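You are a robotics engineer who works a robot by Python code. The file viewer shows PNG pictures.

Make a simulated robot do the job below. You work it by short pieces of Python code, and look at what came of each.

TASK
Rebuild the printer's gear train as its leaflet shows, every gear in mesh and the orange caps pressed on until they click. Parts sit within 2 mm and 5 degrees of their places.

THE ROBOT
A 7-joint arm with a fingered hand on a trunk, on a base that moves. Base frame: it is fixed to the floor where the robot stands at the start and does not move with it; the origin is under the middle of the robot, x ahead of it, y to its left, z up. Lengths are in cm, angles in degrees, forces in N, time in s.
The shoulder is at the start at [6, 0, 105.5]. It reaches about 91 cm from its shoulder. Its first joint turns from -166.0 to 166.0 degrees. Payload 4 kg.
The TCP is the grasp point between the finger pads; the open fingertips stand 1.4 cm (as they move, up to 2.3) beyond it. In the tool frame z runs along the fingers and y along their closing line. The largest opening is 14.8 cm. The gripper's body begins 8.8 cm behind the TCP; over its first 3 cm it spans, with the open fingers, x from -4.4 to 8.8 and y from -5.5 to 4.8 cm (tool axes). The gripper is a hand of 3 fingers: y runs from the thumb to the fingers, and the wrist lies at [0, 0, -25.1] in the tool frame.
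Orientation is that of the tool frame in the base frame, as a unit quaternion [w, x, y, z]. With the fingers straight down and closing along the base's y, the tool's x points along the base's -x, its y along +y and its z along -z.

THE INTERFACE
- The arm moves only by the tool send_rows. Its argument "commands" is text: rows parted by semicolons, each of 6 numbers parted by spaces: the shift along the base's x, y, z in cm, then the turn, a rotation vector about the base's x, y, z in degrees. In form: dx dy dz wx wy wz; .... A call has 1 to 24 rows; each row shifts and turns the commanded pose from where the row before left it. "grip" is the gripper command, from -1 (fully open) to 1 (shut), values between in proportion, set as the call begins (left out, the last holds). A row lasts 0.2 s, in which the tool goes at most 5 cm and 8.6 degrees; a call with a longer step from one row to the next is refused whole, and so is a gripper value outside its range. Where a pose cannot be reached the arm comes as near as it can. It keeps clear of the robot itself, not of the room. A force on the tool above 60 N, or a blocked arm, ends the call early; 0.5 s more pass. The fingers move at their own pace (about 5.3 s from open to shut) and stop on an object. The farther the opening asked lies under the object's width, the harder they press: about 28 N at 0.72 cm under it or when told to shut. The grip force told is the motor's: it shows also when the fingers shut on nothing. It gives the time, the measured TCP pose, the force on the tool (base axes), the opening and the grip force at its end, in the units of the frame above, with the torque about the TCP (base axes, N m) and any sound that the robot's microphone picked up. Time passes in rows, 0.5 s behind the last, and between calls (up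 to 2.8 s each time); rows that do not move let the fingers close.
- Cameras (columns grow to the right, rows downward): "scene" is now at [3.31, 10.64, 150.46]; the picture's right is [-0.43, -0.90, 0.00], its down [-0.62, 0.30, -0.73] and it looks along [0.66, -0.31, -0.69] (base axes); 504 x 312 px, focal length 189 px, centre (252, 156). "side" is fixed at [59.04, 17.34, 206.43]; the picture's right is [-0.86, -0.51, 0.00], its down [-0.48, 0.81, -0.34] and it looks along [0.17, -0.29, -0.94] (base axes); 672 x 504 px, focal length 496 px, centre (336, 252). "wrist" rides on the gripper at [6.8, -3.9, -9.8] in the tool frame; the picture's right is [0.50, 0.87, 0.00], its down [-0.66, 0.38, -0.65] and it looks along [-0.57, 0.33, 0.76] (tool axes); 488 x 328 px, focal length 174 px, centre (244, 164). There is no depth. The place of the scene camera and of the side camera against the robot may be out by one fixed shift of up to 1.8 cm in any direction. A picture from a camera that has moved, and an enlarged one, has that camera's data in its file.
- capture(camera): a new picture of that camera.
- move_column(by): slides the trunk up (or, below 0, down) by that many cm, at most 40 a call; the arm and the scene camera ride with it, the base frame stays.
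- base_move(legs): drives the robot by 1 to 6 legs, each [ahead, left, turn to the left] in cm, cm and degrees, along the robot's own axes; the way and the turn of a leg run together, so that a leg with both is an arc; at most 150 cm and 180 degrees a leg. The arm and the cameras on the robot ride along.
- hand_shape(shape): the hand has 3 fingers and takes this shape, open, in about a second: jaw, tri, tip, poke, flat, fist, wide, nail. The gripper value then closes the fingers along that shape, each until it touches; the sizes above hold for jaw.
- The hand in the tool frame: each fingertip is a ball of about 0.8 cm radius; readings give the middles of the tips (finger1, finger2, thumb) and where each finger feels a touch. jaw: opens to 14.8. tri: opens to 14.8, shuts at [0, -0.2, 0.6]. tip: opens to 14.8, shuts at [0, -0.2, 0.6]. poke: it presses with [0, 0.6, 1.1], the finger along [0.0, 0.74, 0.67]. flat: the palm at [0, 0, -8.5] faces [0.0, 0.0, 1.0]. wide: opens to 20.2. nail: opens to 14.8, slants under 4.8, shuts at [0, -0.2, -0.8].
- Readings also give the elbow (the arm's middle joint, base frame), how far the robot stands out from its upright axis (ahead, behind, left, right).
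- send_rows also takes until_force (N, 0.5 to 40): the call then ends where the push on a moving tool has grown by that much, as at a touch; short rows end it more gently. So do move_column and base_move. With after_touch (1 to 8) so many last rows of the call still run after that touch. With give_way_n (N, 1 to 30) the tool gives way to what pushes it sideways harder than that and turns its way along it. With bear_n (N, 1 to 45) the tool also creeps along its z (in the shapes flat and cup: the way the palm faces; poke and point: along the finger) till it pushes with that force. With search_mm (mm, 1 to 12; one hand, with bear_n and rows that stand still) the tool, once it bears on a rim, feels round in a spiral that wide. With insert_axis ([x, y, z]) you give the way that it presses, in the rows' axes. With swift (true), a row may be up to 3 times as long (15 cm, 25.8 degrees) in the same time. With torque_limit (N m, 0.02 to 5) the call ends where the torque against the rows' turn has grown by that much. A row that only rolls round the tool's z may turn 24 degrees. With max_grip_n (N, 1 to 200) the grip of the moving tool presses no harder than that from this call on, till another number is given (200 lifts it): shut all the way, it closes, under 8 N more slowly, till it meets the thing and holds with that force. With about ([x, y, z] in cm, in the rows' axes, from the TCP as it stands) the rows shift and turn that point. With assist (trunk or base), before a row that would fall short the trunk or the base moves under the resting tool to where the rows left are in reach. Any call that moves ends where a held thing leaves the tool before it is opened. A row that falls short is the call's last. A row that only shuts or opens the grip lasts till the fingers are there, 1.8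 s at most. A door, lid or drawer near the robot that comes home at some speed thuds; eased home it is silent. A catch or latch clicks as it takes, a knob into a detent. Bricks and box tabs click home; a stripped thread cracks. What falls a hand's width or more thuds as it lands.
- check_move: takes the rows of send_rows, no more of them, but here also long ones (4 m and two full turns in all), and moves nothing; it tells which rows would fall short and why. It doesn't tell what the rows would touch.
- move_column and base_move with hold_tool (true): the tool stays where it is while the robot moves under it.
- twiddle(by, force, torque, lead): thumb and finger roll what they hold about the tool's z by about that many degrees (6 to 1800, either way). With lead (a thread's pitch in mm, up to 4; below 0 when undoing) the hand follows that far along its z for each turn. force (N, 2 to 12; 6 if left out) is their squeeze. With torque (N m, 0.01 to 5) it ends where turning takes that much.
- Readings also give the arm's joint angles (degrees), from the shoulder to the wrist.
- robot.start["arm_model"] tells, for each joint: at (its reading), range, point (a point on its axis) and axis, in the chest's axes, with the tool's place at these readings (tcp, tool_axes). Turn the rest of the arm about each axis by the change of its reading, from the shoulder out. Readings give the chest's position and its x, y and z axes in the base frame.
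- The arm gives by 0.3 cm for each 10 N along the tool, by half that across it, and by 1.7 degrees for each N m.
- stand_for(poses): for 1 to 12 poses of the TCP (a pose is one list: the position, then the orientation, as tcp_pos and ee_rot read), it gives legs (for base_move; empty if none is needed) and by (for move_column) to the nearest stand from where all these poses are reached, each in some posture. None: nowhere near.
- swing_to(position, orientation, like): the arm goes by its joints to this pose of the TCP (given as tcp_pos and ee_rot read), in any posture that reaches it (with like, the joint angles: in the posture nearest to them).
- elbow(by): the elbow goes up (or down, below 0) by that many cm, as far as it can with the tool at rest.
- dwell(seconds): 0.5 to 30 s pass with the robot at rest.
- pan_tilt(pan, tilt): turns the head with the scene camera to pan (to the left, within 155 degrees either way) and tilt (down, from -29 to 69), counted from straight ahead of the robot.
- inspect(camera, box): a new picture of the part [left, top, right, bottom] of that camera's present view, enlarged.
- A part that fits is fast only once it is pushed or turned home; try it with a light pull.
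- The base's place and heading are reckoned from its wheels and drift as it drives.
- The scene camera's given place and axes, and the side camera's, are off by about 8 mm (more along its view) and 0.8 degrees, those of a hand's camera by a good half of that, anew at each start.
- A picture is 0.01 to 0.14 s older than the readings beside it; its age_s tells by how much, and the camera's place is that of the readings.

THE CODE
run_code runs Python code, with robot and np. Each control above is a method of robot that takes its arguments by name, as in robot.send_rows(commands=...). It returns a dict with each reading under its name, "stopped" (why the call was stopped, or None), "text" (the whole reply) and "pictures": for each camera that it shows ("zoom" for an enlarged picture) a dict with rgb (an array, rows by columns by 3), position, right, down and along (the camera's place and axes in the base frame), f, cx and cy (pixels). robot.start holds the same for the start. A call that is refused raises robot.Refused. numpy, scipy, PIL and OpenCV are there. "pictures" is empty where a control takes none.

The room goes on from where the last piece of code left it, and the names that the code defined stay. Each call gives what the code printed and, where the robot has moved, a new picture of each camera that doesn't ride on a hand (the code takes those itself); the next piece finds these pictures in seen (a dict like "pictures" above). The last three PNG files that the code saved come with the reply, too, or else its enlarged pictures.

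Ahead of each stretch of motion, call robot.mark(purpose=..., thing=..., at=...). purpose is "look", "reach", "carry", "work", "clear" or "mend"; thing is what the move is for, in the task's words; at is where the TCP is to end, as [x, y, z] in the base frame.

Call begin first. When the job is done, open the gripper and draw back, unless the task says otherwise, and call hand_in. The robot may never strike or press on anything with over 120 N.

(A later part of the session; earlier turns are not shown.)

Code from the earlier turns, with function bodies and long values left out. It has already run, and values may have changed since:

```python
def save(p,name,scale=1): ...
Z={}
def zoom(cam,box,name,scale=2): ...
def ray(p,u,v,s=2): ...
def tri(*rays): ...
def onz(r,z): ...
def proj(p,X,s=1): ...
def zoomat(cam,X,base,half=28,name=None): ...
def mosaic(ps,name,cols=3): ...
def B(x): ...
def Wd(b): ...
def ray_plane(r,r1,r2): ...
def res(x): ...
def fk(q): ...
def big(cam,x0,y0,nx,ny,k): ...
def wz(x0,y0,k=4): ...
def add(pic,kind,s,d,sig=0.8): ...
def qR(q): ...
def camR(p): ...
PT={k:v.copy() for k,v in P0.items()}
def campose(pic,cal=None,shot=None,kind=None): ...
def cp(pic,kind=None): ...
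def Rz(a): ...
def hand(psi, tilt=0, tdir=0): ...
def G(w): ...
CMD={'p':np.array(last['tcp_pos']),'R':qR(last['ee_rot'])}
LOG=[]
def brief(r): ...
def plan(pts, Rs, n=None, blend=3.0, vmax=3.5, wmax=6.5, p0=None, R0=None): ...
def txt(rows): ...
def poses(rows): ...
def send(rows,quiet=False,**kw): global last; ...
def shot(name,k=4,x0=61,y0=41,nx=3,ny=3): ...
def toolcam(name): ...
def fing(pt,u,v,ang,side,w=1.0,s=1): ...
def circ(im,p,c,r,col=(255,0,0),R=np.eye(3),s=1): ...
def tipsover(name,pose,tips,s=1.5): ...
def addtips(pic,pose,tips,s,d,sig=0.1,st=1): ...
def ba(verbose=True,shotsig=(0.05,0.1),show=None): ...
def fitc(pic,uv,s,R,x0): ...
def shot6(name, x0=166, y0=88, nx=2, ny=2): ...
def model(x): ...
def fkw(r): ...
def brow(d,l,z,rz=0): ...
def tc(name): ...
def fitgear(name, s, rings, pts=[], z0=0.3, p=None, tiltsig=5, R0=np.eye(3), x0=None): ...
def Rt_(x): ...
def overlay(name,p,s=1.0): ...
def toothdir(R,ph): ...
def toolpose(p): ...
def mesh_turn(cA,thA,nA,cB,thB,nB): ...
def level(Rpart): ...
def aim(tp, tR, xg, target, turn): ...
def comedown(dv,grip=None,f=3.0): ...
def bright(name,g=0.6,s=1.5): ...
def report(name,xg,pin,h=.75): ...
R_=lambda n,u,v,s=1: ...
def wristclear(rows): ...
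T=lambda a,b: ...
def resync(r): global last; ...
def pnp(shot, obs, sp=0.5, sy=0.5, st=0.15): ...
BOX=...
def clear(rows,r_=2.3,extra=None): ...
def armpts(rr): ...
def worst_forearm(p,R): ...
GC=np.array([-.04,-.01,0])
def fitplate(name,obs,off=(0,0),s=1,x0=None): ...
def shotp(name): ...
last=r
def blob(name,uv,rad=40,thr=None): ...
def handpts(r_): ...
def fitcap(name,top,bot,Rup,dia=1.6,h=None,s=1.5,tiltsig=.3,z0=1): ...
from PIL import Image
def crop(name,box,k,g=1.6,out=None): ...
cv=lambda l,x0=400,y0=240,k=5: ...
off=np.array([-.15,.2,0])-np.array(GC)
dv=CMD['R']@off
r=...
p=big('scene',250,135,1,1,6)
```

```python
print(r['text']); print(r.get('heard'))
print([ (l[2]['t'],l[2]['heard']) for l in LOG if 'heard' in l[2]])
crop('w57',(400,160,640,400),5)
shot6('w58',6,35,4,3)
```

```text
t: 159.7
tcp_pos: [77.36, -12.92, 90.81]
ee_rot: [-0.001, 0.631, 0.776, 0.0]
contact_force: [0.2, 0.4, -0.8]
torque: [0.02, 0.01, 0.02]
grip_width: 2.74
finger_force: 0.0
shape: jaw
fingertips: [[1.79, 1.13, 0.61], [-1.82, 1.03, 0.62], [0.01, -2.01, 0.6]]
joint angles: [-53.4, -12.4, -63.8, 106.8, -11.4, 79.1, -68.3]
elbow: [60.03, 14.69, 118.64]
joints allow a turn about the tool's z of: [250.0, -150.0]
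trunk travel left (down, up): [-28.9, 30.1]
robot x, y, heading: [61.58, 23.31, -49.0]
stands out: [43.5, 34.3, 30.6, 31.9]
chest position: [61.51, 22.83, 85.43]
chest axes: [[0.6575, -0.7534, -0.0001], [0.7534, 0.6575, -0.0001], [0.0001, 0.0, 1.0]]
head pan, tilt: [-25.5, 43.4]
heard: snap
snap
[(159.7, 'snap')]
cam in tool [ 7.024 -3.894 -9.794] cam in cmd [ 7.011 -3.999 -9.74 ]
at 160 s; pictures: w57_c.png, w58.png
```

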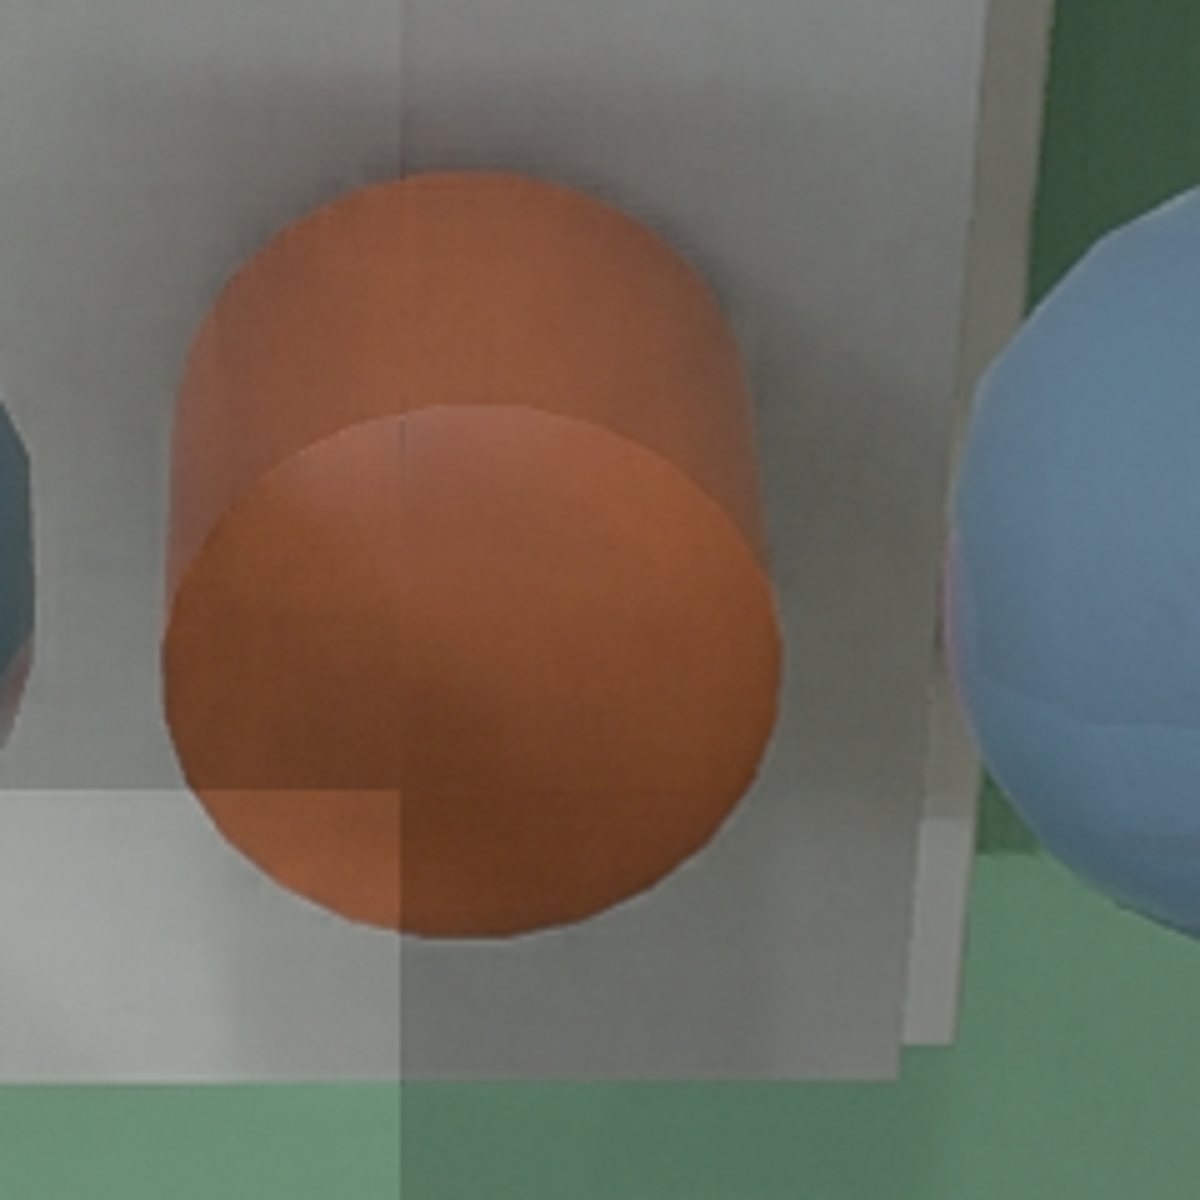

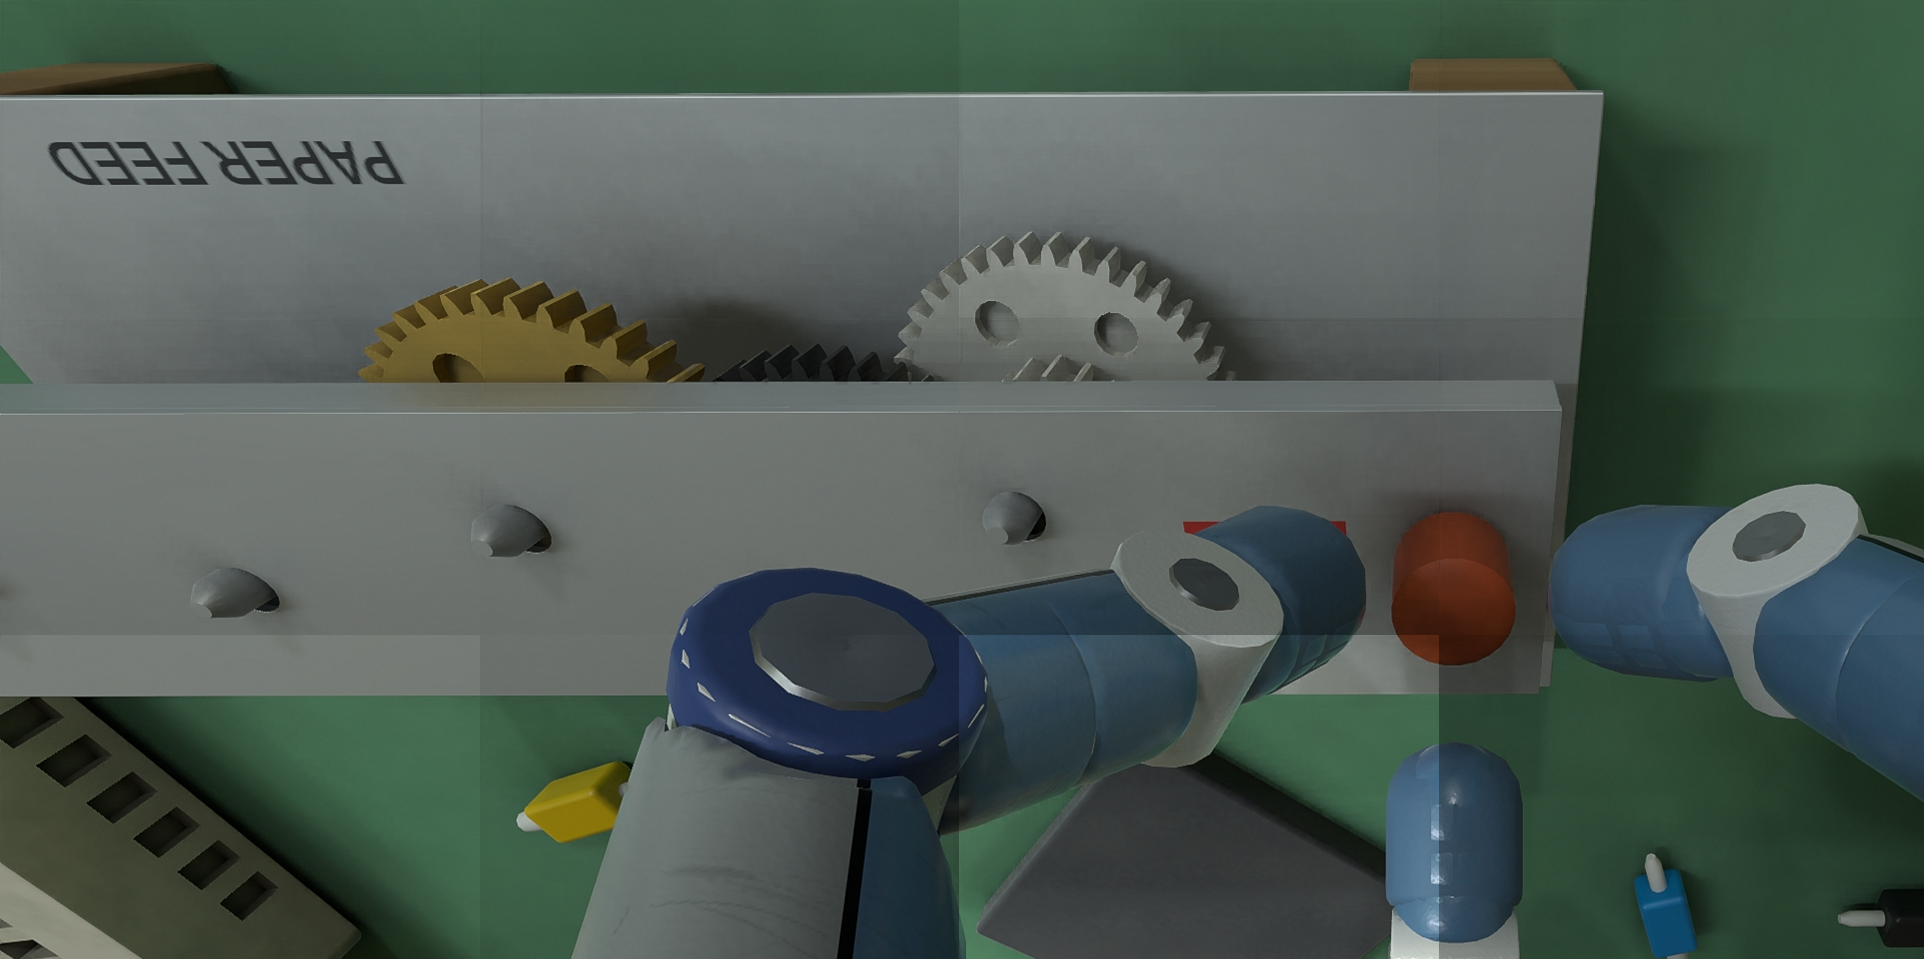

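```python
pnp('w58',[('w58',1,{'p1':(998.5,537),'p3':(482.5,549),'p4':(202,610),'c1':(1603,92),'c0':(1549.5,686)},1.0)],sp=.6,sy=.5)
tp,tR=toolpose(cp('w58')); print('tool',B(tp))
x=fitcap('w57',cv([(230,512),(300,452),(400,414),(480,403),(570,420),(660,460),(735,530),(783,650),(760,780),(710,845),(650,890),(560,927),(470,939),(370,925),(280,885),(215,828),(172,740),(162,660),(175,592)],400,160),cv([(182,385),(230,280),(310,215),(400,177),(470,170),(550,182),(640,228),(710,292),(745,380)],400,160),np.eye(3),tiltsig=3)
print('cap top',B(tp+tR@x[:3]))
for uv in ((1561,408),(1539,692)): print(B(onz(ray(cp('w58'),*uv,1),87.88)))
# if the cap is on the post axis:
o,d=ray(cp('w58'),1453.5,611,1); o=B(o); d=B(d); print(o+d*(61.06-o[0])/d[0])
```

```text
pnp shift [-0.082 -0.286 -0.017] turn [-0.065 -0.193 -0.193] res [ 0.  -1.9 -1.5 -1.4  0.7  2.   0.1  1.8  1.  -0.4]
tool [61.011 48.823 90.966]
cap top in tool [-0.035  0.06   1.786] tilt [-0.1 -0.2] h 1.278 rms 0.59 sd [0.02 0.01 0.04 0.39 0.46 0.03]
cap top [61.083 48.857 89.18 ]
[58.897 50.197 87.88 ]
[63.283 50.21  87.88 ]
[61.06  48.856 89.135]
at 160 s; pictures: none, as the robot has not moved
```

```python
robot.mark(purpose='work',thing='orange cap',at=list(CMD['p']+np.array([0,0,-1.5])))
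r=send([[0,0,-.4,0,0,0],[0,0,-.7,0,0,0],[0,0,-.42,0,0,0]])
r=send([[0]*6]*3,grip=1,max_grip_n=6); print(r['text'].split('\n')[3:5], [l for l in r['text'].split('\n') if 'mean' in l])
p=big('scene',250,135,1,1,6); Z['c59']=p; crop('c59',(50,130,170,250),8)
r=send([[0,0,.04,0,0,0]]*8,until_force=2.0)
p=big('scene',250,135,1,1,6); Z['c60']=p; crop('c60',(50,130,170,250),8)
shot6('w60',166,88,2,2)
```

```text
t 160.6 tcpB [61.17 49.18 89.3 ] cmdB [61.25 49.16 89.36] rot err [-0.04  0.23 -0.03] F [-0.1  1.  -0.9] T [0. 0. 0.] w 2.74 ff 0.0 stopped None
    fingertips: [[1.79, 1.13, 0.61], [-1.82, 1.03, 0.62], [0.01, -2.01, 0.6]] | joint angles: [-53.5, -11.7, -64.8, 109.2, -10.9, 76.3, -68.9] | joints allow a turn about the tool's z of: [250.0, -150.0] | trunk travel left (down, up): [-28.9, 30.1] elbowB [ 29.4  54.7 118.7]
t 162.1 tcpB [61.17 49.19 89.3 ] cmdB [61.25 49.16 89.36] rot err [ 0.1   0.13 -0.03] F [-0.8  1.2 -0.2] T [-0.02  0.01  0.  ] w 1.32 ff 4.1 stopped None
    mean force: [0.2, 0.36, 0.33] | fingertips: [[1.22, 0.72, 0.57], [-1.22, 0.68, 0.43], [-0.06, -1.35, 0.62]] | touch: [[0.53, 0.44, 0.62], [-0.7, 0.39, 0.45], [0.1, -0.82, 0.51]] | joint angles: [-53.5, -11.8, -64.8, 109.3, -10.9, 76.2, -68.9] | joints allow a turn about the tool's z of: [250.0, -150.0] | trunk travel left (down, up): [-28.9, 30.1] elbowB [ 29.4  54.7 118.7]
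['contact_force: [0.4, 1.4, -0.2]', 'mean force: [0.2, 0.36, 0.33]'] ['mean force: [0.2, 0.36, 0.33]']
t 163.9 tcpB [61.18 49.19 89.33] cmdB [61.25 49.16 89.68] rot err [ 0.1   0.13 -0.03] F [-1.7 -0.5  0.1] T [ 0.02 -0.01  0.  ] w 1.38 ff 6.1 stopped stopped in row 6: the force on the tool changed by as much as was asked; the commanded pose now lies on the row's line, as far along as the tool got
    fingertips: [[1.22, 0.72, 0.57], [-1.22, 0.68, 0.43], [0.06, -1.41, 0.44]] | touch: [[0.62, 0.47, 0.6], [-0.65, 0.43, 0.5], [0.02, -0.81, 0.61]] | joint angles: [-53.4, -11.7, -64.8, 109.2, -10.9, 76.2, -68.9] | joints allow a turn about the tool's z of: [250.0, -150.0] | trunk travel left (down, up): [-28.9, 30.1] | stopped in row 6: the force on the tool changed by as much as was asked; the commanded pose now lies on the row's line, as far along as the tool got elbowB [ 29.4  54.7 118.7]
cam in tool [ 7.019 -3.944 -9.631] cam in cmd [ 6.994 -3.943 -9.65 ]
at 164 s; pictures: scene, side, c59_c.png, c60_c.png, w60.png
```

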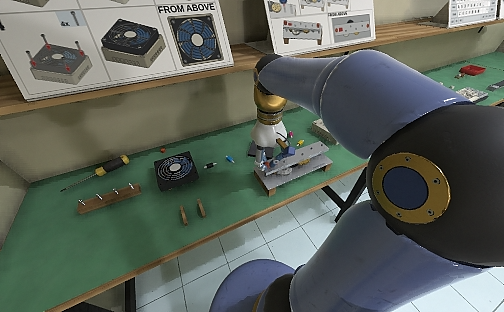

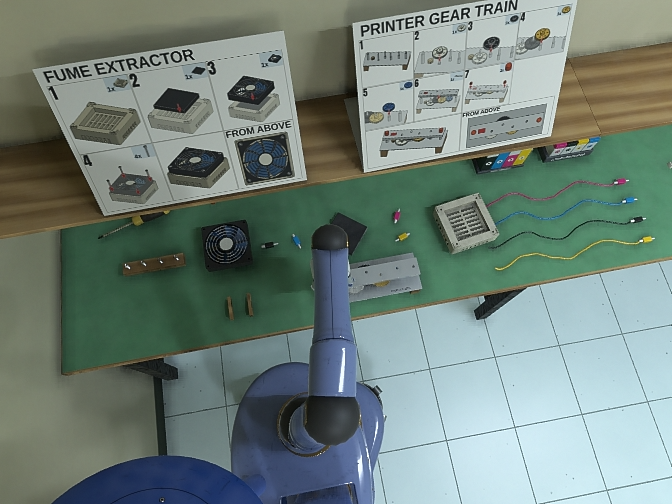

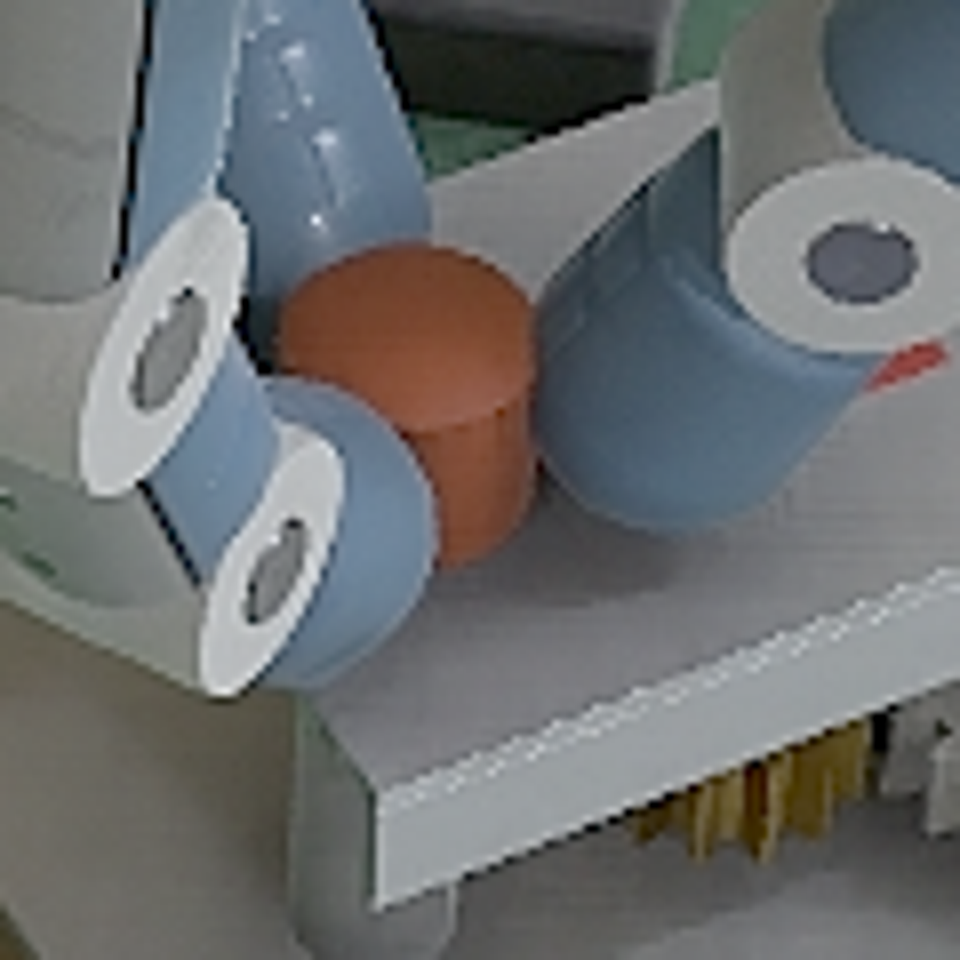

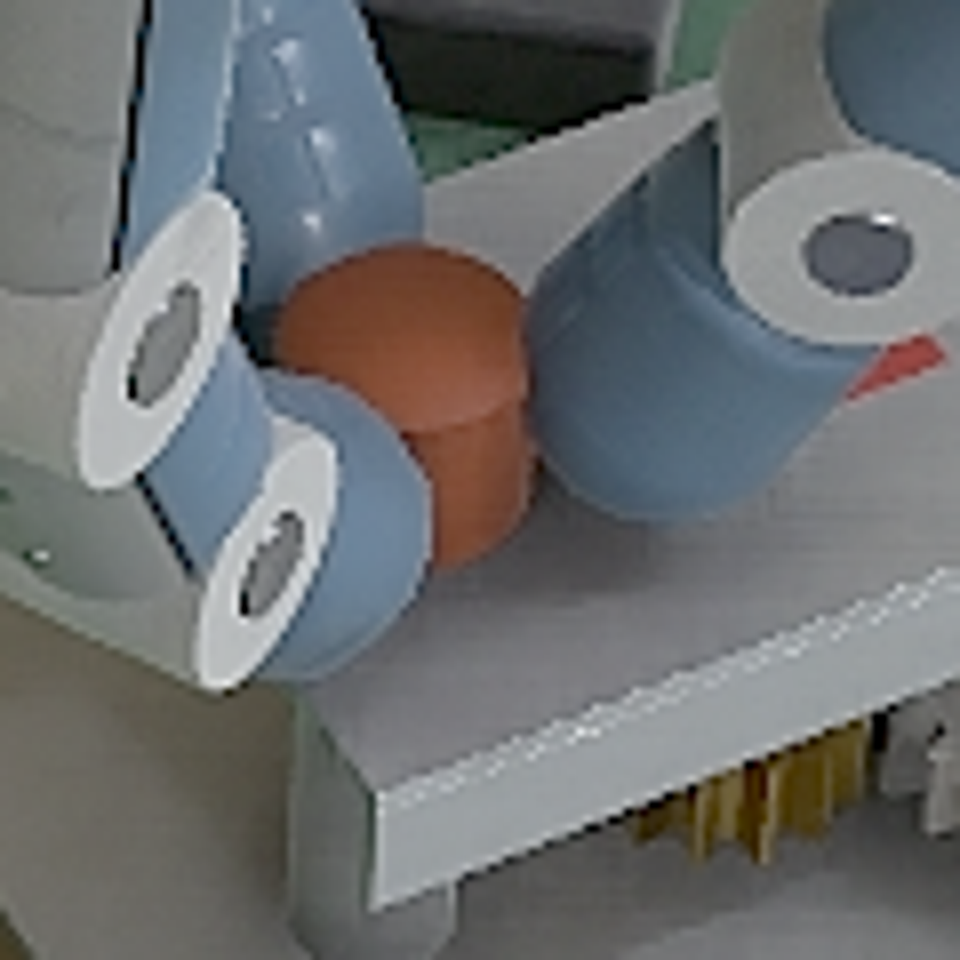

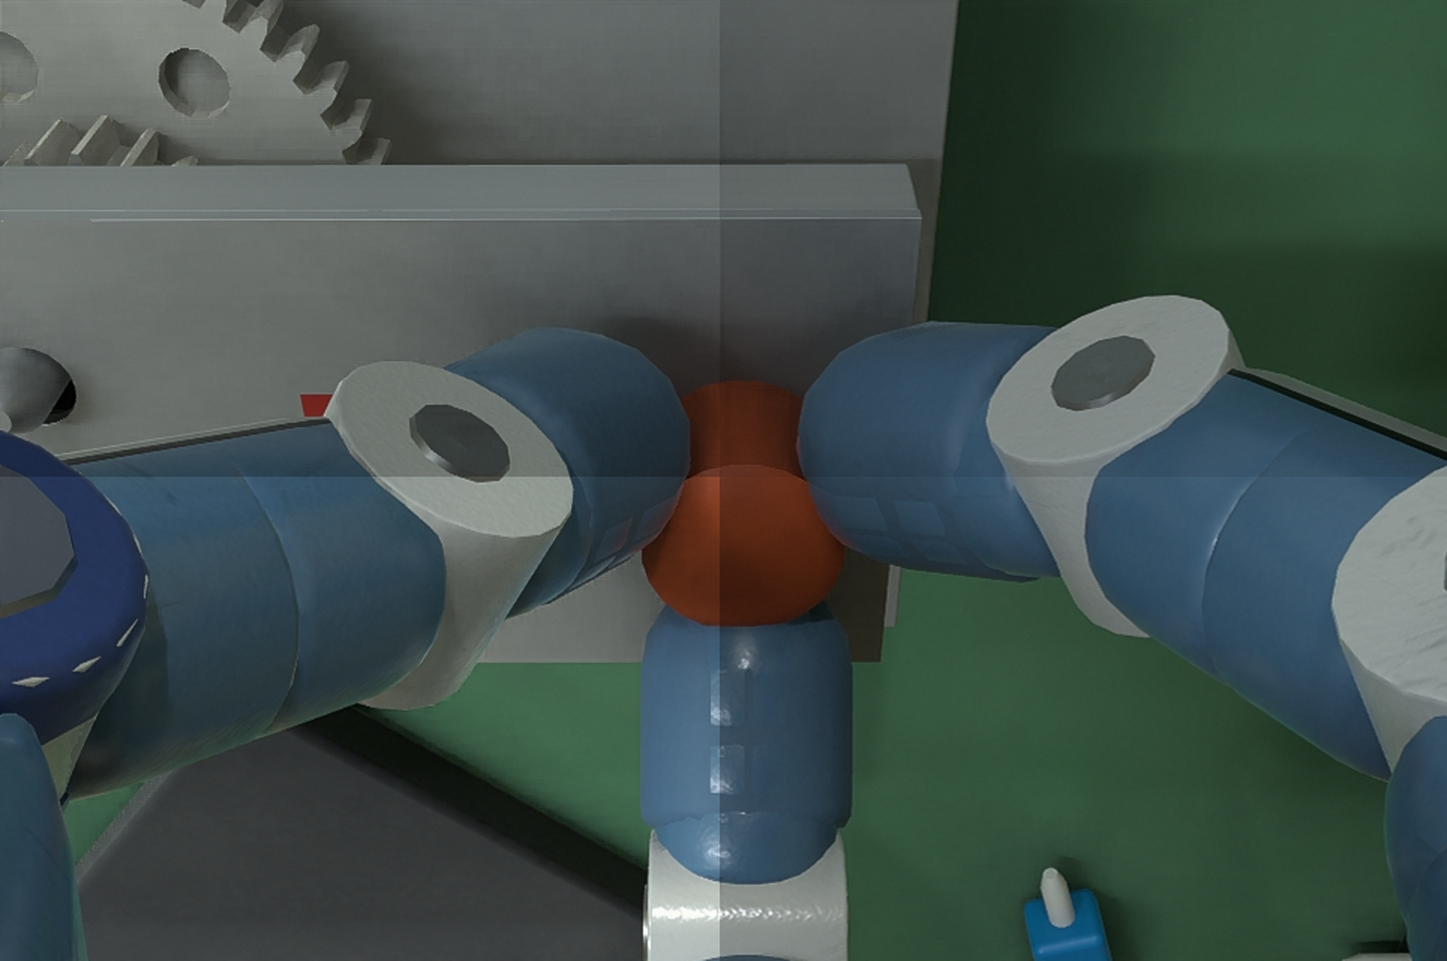

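```python
r=send([[0,0,.06,0,0,0]]*2+[[0]*6]*3)
p=big('scene',250,135,1,1,6); Z['c61']=p; crop('c61',(50,130,170,250),8)
shot6('w61',166,88,2,2)
```

```text
t 164.9 tcpB [61.12 48.99 89.38] cmdB [61.18 49.19 89.45] rot err [ 0.1   0.13 -0.03] F [-0.6  1.5 -1.9] T [ 0.04 -0.01  0.  ] w 1.4 ff 6.0 stopped None
    mean force: [-0.27, 0.8, -2.2] | fingertips: [[1.22, 0.72, 0.57], [-1.25, 0.73, 0.56], [0.06, -1.41, 0.44]] | touch: [[0.67, 0.46, 0.64], [-0.74, 0.43, 0.56], [-0.03, -0.75, 0.52]] | joint angles: [-53.4, -11.8, -64.6, 109.1, -11.0, 76.4, -68.8] | joints allow a turn about the tool's z of: [250.0, -150.0] | trunk travel left (down, up): [-28.9, 30.1] elbowB [ 29.4  54.7 118.7]
cam in tool [ 6.977 -3.79  -9.882] cam in cmd [ 6.902 -3.993 -9.83 ]
at 165 s; pictures: scene, side, c61_c.png, w61.png
```

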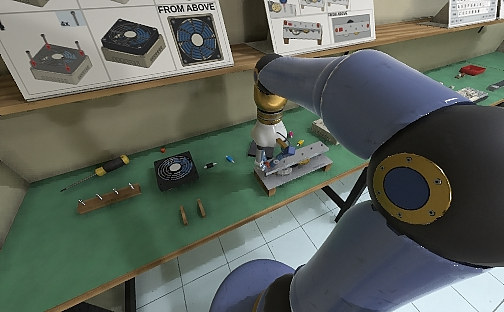

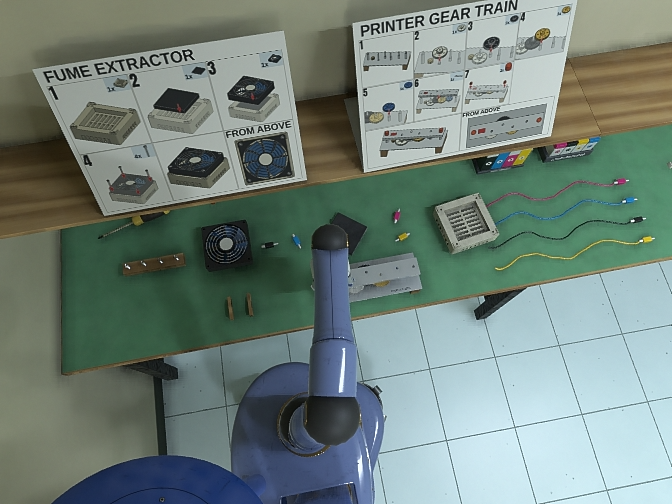

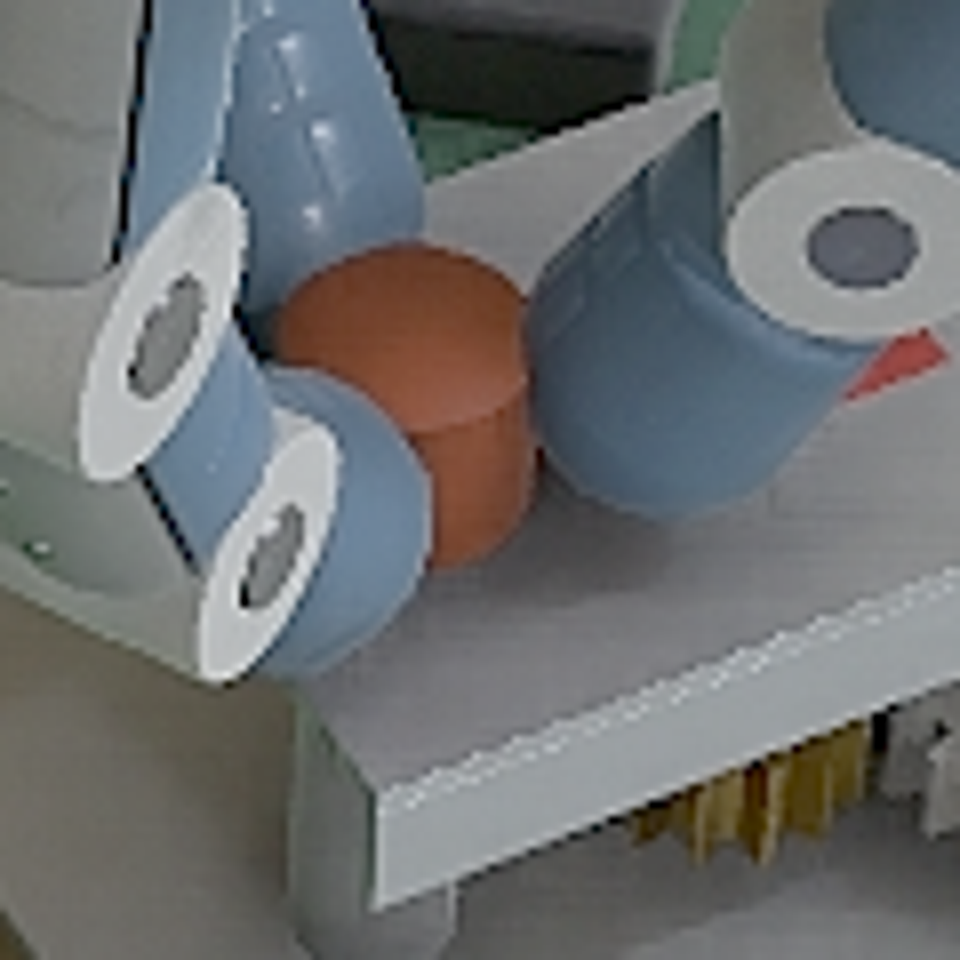

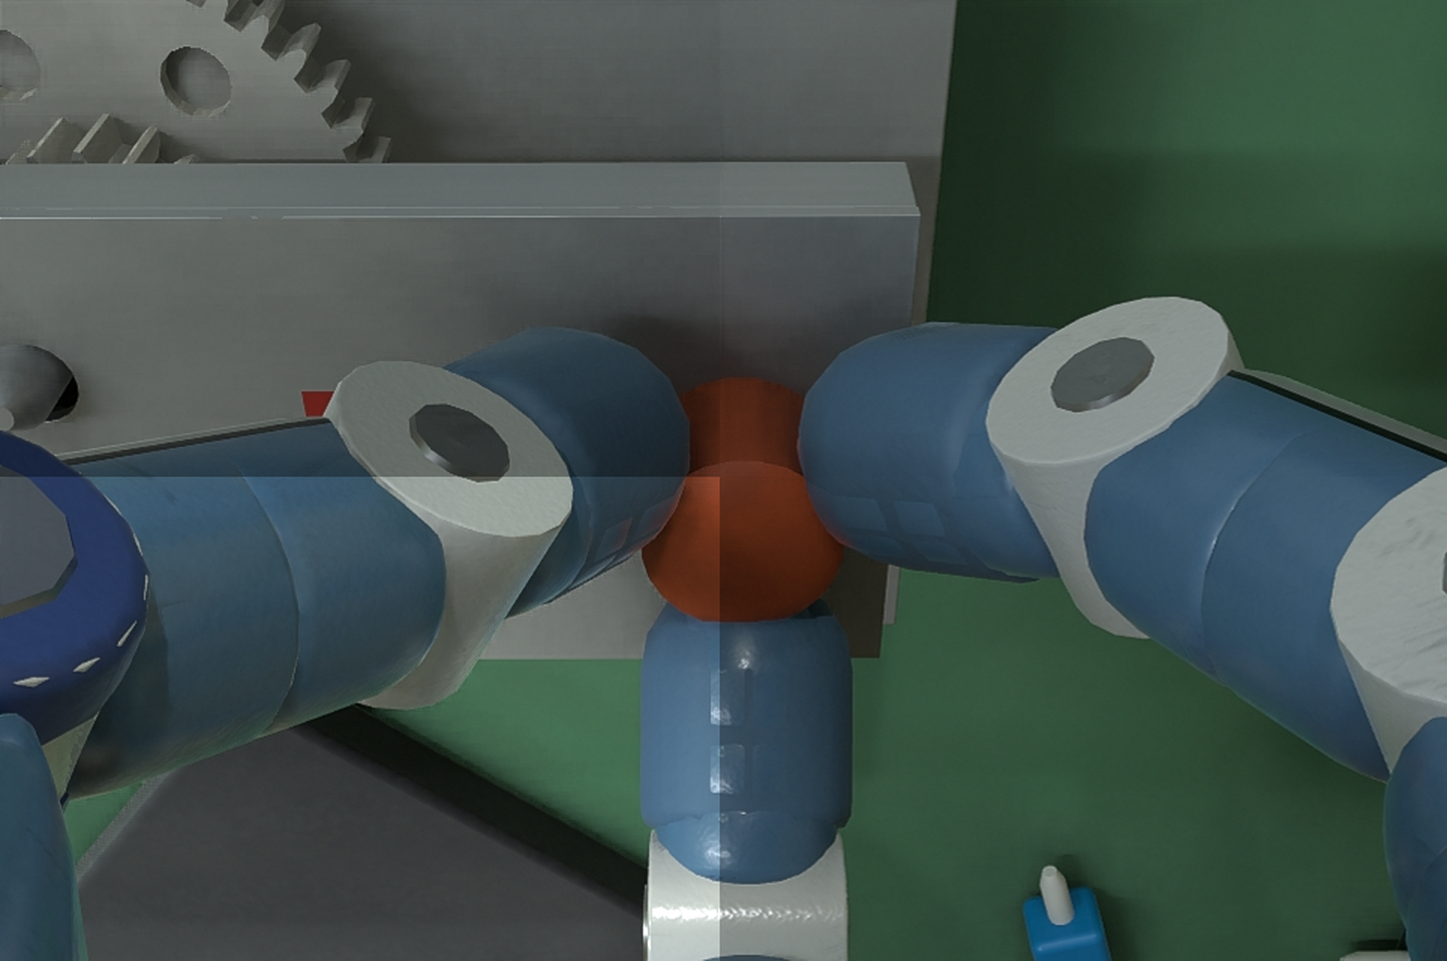

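```python
print(BOX)
p=big('scene',120,125,2,2,6); Z['c62']=p; save(p,'c62.png',1.5)
for l in LOG:
    b=B(l[0])
    if b[0]>72: print(l[2]['t'],b.round(2),B(l[1][:,2]).round(2),l[2]['joint angles'],B(l[2]['elbow']).round(1),B(l[2]['chest position']).round(1))
```

```text
{'housing': ([64.7, 2.3, 79], [79.3, 17, 84.6]), 'pink': ([76, 25.6, 79], [80.4, 28.5, 81.5]), 'yel': ([70.7, 24.7, 79], [73, 29.4, 81.5]), 'frame': ([56, 26, 79], [66.1, 51, 84]), 'pins': ([59.8, 27.2, 79], [62.3, 49.4, 88.8]), 'filter': ([69, 35.5, 79], [82.5, 48.8, 81.4]), 'wall': ([96.3, -50, 0], [99, 130, 200]), 'tanks': ([84, -14, 79], [96, 2, 93]), 'fan': ([71.4, 67.4, 79], [83.7, 79.6, 84.5]), 'screws': ([75.1, 85.2, 79], [78.2, 101.3, 83.9]), 'bench': ([52, -50, 70], [97, 120, 80])}
93.4 [88.   17.96 82.8 ] [ 0.47 -0.13 -0.87] [-11.8, 40.9, -57.3, 82.1, 54.1, 52.4, -37.2] [ 53.4  43.7 109.8] [23.9 42.3 85.6]
95.6 [88.64 17.53 81.35] [ 0.17 -0.04 -0.98] [1.5, 55.2, -55.2, 50.1, 46.9, 81.2, -21.5] [ 58.4  38.5 103. ] [23.9 42.3 85.6]
96.6 [88.81 17.63 81.27] [ 0.12 -0.03 -0.99] [5.3, 58.5, -54.2, 40.8, 46.6, 87.5, -17.9] [ 59.2  36.1 101.3] [23.9 42.3 85.6]
98.4 [88.81 17.63 81.27] [ 0.12 -0.03 -0.99] [5.2, 58.5, -54.2, 41.0, 46.6, 87.5, -18.0] [ 59.2  36.1 101.3] [23.9 42.3 85.6]
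99.6 [88.81 17.63 81.97] [ 0.24 -0.06 -0.97] [-1.8, 51.4, -55.4, 58.0, 47.1, 74.6, -24.3] [ 57.4  39.7 104.9] [23.9 42.3 85.6]
140.6 [ 74.24 104.33  83.8 ] [ 0.22 -0.   -0.97] [-63.5, 45.4, -31.8, 53.4, 13.8, 75.8, -20.6] [ 43.4  83.4 106.8] [24.  61.  85.3]
143.3 [ 74.09 104.62  81.54] [ 0.08 -0.   -1.  ] [-56.6, 51.9, -27.4, 42.2, 18.6, 86.0, -21.9] [ 47.4  83.6 103.6] [24.  61.  85.3]
145.2 [ 74.07 104.55  81.56] [ 0.08 -0.   -1.  ] [-56.5, 51.7, -27.5, 42.4, 18.5, 85.9, -22.0] [ 47.5  83.5 103.8] [24.1 61.  85.3]
146.7 [ 73.27 104.55  82.56] [ 0.12 -0.   -0.99] [-59.7, 47.7, -28.5, 48.9, 16.7, 81.9, -21.5] [ 45.5  83.4 105.9] [24.  61.  85.3]
at 165 s; pictures: c62.png
```

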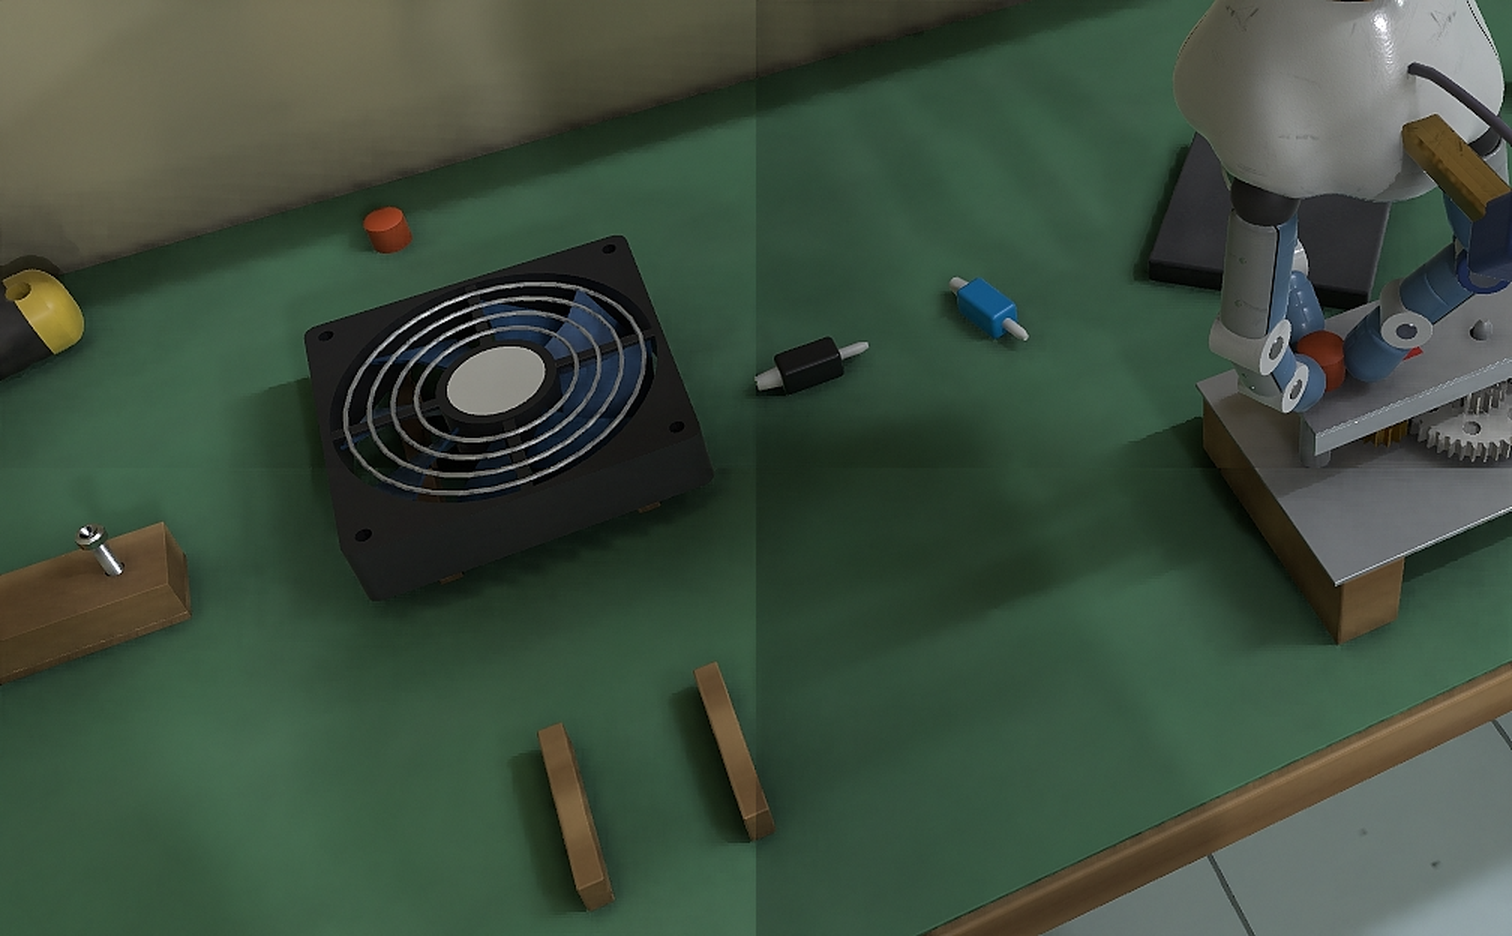

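```python
print(handpts(2.3).round(1).tolist())
print([B(x).round(1) for x in armpts(last)])
BOX['plate']=([58.8,26.3,84],[63.4,50.3,87.95]); BOX['cap1']=([60.2,48,84],[61.9,49.7,89.2])
def clear1(p,R,r_=2.3):
    H=handpts(r_); X=np.array([B(x) for x in p+H[:,:3]@R.T]); out={}
    for k,(lo,hi) in BOX.items():
        dd=np.linalg.norm(X-np.clip(X,lo,hi),axis=1)-H[:,3]
        if dd.min()<4: out[k]=(round(float(dd.min()),1),H[dd.argmin()].round(1).tolist())
    return out
for t in (8,10,12,15,20,28):
  for td in (0,10):
    R=hand(120,t,td); p=PT['cap2']+np.array([0,0,-.1])-R@np.array([0,0,.58])
    print(t,td,clear1(p,R,2.2),worst_forearm(p,R),B(p-25.1*R[:,2]).round(1))
```

```text
[[2.0, 1.1, 0.6, 0.8], [2.4, 1.4, -0.1, 0.9], [2.8, 1.6, -0.8, 1.1], [3.2, 1.8, -1.5, 1.2], [3.2, 1.8, -1.5, 1.2], [3.6, 2.1, -2.5, 1.3], [4.1, 2.3, -3.5, 1.4], [4.5, 2.6, -4.5, 1.4], [4.5, 2.6, -4.5, 1.4], [4.0, 2.3, -6.3, 1.4], [3.5, 2.0, -8.2, 1.4], [3.0, 1.7, -10.0, 1.3], [-2.0, 1.1, 0.6, 0.8], [-2.4, 1.4, -0.1, 0.9], [-2.8, 1.6, -0.8, 1.1], [-3.2, 1.8, -1.5, 1.2], [-3.2, 1.8, -1.5, 1.2], [-3.6, 2.1, -2.5, 1.3], [-4.1, 2.3, -3.5, 1.4], [-4.5, 2.6, -4.5, 1.4], [-4.5, 2.6, -4.5, 1.4], [-4.0, 2.3, -6.3, 1.4], [-3.5, 2.0, -8.2, 1.4], [-3.0, 1.7, -10.0, 1.3], [0.0, -2.3, 0.6, 0.8], [0.0, -2.8, -0.1, 0.9], [0.0, -3.2, -0.8, 1.1], [0.0, -3.7, -1.5, 1.2], [0.0, -3.7, -1.5, 1.2], [0.0, -4.2, -2.5, 1.3], [0.0, -4.7, -3.5, 1.4], [0.0, -5.2, -4.5, 1.4], [0.0, -5.2, -4.5, 1.4], [0.0, -4.6, -6.3, 1.4], [0.0, -4.1, -8.2, 1.4], [0.0, -3.5, -10.0, 1.3], [0.0, 0.0, -12.0, 5.0], [7.3, -4.2, -10.5, 1.8]]
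[array([30. , 61. , 69.3]), array([30. , 61. , 85.4]), array([28.7, 59.3, 95.3]), array([ 29.4,  54.7, 118.7]), array([ 40. ,  52.4, 119.7]), array([ 61.1,  49.1, 114.5]), array([ 61.1,  49.1, 107.5])]
8 0 {'wall': (0.6, [-4.4, 2.5, -4.5, 1.4]), 'fan': (1.7, [0.0, -5.1, -4.5, 1.4]), 'bench': (0.1, [0.0, -2.2, 0.6, 0.8])} (64.4, [0.9, 0.9, 0.9]) [ 88.9  76.2 106.6]
8 10 {'wall': (0.6, [-4.4, 2.5, -4.5, 1.4]), 'fan': (1.7, [0.0, -5.1, -4.5, 1.4]), 'bench': (0.1, [0.0, -2.2, 0.6, 0.8])} (64.3, [0.9, 0.9, 0.9]) [ 88.9  75.6 106.6]
10 0 {'wall': (0.8, [4.4, 2.5, -4.5, 1.4]), 'fan': (1.5, [0.0, -5.1, -4.5, 1.4]), 'bench': (0.0, [0.0, -2.2, 0.6, 0.8])} (63.5, [1.0, 1.0, 1.0]) [ 88.   76.2 106.5]
10 10 {'wall': (0.8, [-4.4, 2.5, -4.5, 1.4]), 'fan': (1.5, [0.0, -5.1, -4.5, 1.4]), 'bench': (0.0, [0.0, -2.2, 0.6, 0.8])} (63.4, [1.0, 1.0, 1.0]) [ 88.   75.5 106.5]
12 0 {'wall': (1.0, [4.4, 2.5, -4.5, 1.4]), 'fan': (1.3, [0.0, -5.1, -4.5, 1.4]), 'bench': (-0.1, [0.0, -2.2, 0.6, 0.8])} (62.7, [1.2, 1.2, 1.2]) [ 87.1  76.2 106.3]
12 10 {'wall': (0.9, [-4.4, 2.5, -4.5, 1.4]), 'fan': (1.3, [0.0, -5.1, -4.5, 1.4]), 'bench': (-0.1, [0.0, -2.2, 0.6, 0.8])} (62.5, [1.1, 1.2, 1.2]) [ 87.2  75.3 106.3]
15 0 {'wall': (1.3, [4.4, 2.5, -4.5, 1.4]), 'fan': (1.1, [0.0, -5.1, -4.5, 1.4]), 'bench': (-0.2, [0.0, -2.2, 0.6, 0.8])} (61.4, [1.0, 1.2, 1.5]) [ 85.8  76.2 106. ]
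15 10 {'wall': (1.2, [-4.4, 2.5, -4.5, 1.4]), 'fan': (1.1, [0.0, -5.1, -4.5, 1.4]), 'bench': (-0.2, [0.0, -2.2, 0.6, 0.8])} (61.2, [0.9, 1.1, 1.5]) [ 85.9  75.1 106. ]
20 0 {'wall': (1.7, [3.1, 1.8, -1.5, 1.2]), 'fan': (0.7, [0.0, -5.1, -4.5, 1.4]), 'bench': (-0.4, [0.0, -2.2, 0.6, 0.8])} (59.2, [1.1, 1.3, 1.9]) [ 83.6  76.2 105.3]
20 10 {'wall': (1.6, [-3.1, 1.8, -1.5, 1.2]), 'fan': (0.8, [0.0, -5.1, -4.5, 1.4]), 'bench': (-0.4, [0.0, -2.2, 0.6, 0.8])} (59.0, [1.0, 1.3, 1.9]) [ 83.8  74.7 105.3]
28 0 {'wall': (2.1, [3.1, 1.8, -1.5, 1.2]), 'fan': (0.2, [0.0, -4.6, -6.3, 1.4]), 'bench': (-0.6, [0.0, -2.2, 0.6, 0.8])} (55.8, [2.3, 2.5, 3.0]) [ 80.4  76.2 103.9]
28 10 {'wall': (2.0, [-3.1, 1.8, -1.5, 1.2]), 'fan': (0.2, [0.0, -4.6, -6.3, 1.4]), 'bench': (-0.6, [0.0, -2.2, 0.6, 0.8])} (55.4, [2.2, 2.4, 3.0]) [ 80.6  74.1 103.9]
at 165 s; pictures: none, as the robot has not moved
```

```python
BOX['plugs']=([73,52,79],[79,66,81.6])
def capclear(p,R,r_,c=None):
    c=B(PT['cap2']) if c is None else c
    H=handpts(r_); X=np.array([B(x) for x in p+H[:,:3]@R.T])
    rad=np.maximum(np.hypot(X[:,0]-c[0],X[:,1]-c[1])-.8,0); return round(float((np.hypot(rad,np.maximum(X[:,2]-c[2],0))-H[:,3]).min()),2)
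def report(rows,r_=2.2,off=np.zeros(3),lim=3):
    for i,(p,R) in enumerate(poses(rows)):
        p=p+off
        c={k:v[0] for k,v in clear1(p,R,r_).items() if v[0]<lim and k!='pins'}
        print(i,B(p).round(1),'W',B(p-25.1*R[:,2]).round(1),c,worst_forearm(p,R),'cap',min(capclear(p,R,r_),9))
p0=CMD['p']+np.array([0,0,-.05])
rowsA=plan([Wd([61.3,49.3,93.5]),Wd([72,56,92.5]),Wd([84,62,86.5]),Wd([90.3,68,85.3]),Wd([91.3,75.3,84.3])],[hand(178),hand(145,28,25),hand(124,42,38),hand(120,37,58),hand(120,31,68)],n=22,blend=4,p0=p0)
rowsA=np.vstack([[[0,0,-.05,0,0,0],[0]*6],rowsA])
print(np.linalg.norm(rowsA[:,:3],axis=1).max(),np.linalg.norm(rowsA[:,3:],axis=1).max())
report(rowsA); print(robot.check_move(commands=txt(rowsA))['text'])
```

```text
3.0635014008270702 5.72713804124867
0 [61.2 49.2 89.4] W [ 61.2  49.2 114.5] {'plate': 0.1, 'cap1': -0.1} (44.2, [11.3, 11.3, 11.3]) cap 9
1 [61.2 49.2 89.4] W [ 61.2  49.2 114.5] {'plate': 0.1, 'cap1': -0.1} (44.2, [11.3, 11.3, 11.3]) cap 9
2 [61.2 49.2 89.9] W [ 61.2  49.2 115. ] {'plate': 0.5, 'cap1': -0.1} (44.6, [11.3, 11.3, 11.3]) cap 9
3 [61.3 49.3 91.3] W [ 61.2  49.2 116.4] {'plate': 1.9, 'cap1': 0.8} (45.5, [11.3, 11.3, 11.3]) cap 9
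4 [61.8 49.6 92.9] W [ 61.3  49.2 118. ] {'cap1': 2.2} (46.7, [11.2, 11.2, 11.2]) cap 9
5 [63.  50.4 93.3] W [ 61.5  49.1 118.3] {'cap1': 2.6} (47.0, [11.0, 11.0, 11.0]) cap 9
6 [64.4 51.2 93.2] W [ 61.5  49.1 118.1] {'cap1': 2.5} (46.9, [11.0, 11.0, 11.0]) cap 9
7 [65.8 52.1 93.1] W [ 61.5  49.2 117.6] {} (46.6, [11.0, 11.0, 11.0]) cap 9
8 [67.2 53.  92.9] W [ 61.5  49.4 117.1] {} (46.2, [11.0, 11.0, 11.0]) cap 9
9 [68.7 53.9 92.8] W [ 61.5  49.7 116.5] {} (45.6, [11.0, 11.0, 11.0]) cap 9
10 [70.1 54.8 92.7] W [ 61.4  50.2 115.8] {} (45.0, [11.1, 11.1, 11.1]) cap 9
11 [71.6 55.7 92.4] W [ 61.6  50.7 114.9] {} (44.4, [10.9, 10.9, 10.9]) cap 9
12 [73.7 56.8 91.6] W [ 62.8  50.9 113.5] {} (44.3, [9.7, 9.7, 9.7]) cap 9
13 [76.1 58.  90.5] W [ 64.7  51.  111.7] {} (44.6, [7.8, 7.8, 7.8]) cap 9
14 [78.5 59.3 89.2] W [ 66.6  51.1 109.8] {} (45.1, [6.0, 6.0, 6.0]) cap 9
15 [81.  60.5 88. ] W [ 68.5  51.3 107.8] {} (45.6, [4.6, 4.6, 4.6]) cap 9
16 [83.4 61.8 86.9] W [ 70.7  51.7 106.1] {} (46.5, [3.7, 3.7, 3.7]) cap 9
17 [85.7 63.6 86.2] W [ 73.9  52.6 105.5] {'fan': 2.6} (49.0, [2.4, 2.4, 2.4]) cap 9
18 [87.9 65.7 85.8] W [ 77.8  53.9 105.5] {'fan': 1.1} (52.3, [1.3, 1.4, 1.6]) cap 9
19 [89.7 68.  85.3] W [ 81.4  55.5 105.5] {'fan': 0.7} (55.5, [0.7, 0.9, 1.4]) cap 6.76
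20 [90.6 70.8 84.9] W [ 83.8  58.3 105.6] {'wall': 2.7, 'fan': 1.2} (57.5, [0.5, 0.7, 1.4]) cap 4.42
21 [91.  73.3 84.6] W [ 85.3  61.1 105.7] {'wall': 2.1, 'fan': 1.5, 'bench': 2.6} (58.9, [0.5, 0.7, 1.5]) cap 3.15
22 [91.2 74.8 84.4] W [ 86.2  62.7 105.8] {'wall': 1.8, 'fan': 1.7, 'bench': 2.4} (59.8, [0.6, 0.9, 1.6]) cap 1.99
23 [91.3 75.3 84.3] W [ 86.5  63.3 105.8] {'wall': 1.7, 'fan': 1.7, 'bench': 2.3} (60.1, [0.6, 0.9, 1.7]) cap 1.58
every row is in reach
fingertips at the last pose, as now bent (base frame): [[118.4, -17.6, 84.6], [116.9, -19.1, 83.4], [116.3, -16.7, 83.7]]
at 165 s; pictures: scene, side
```

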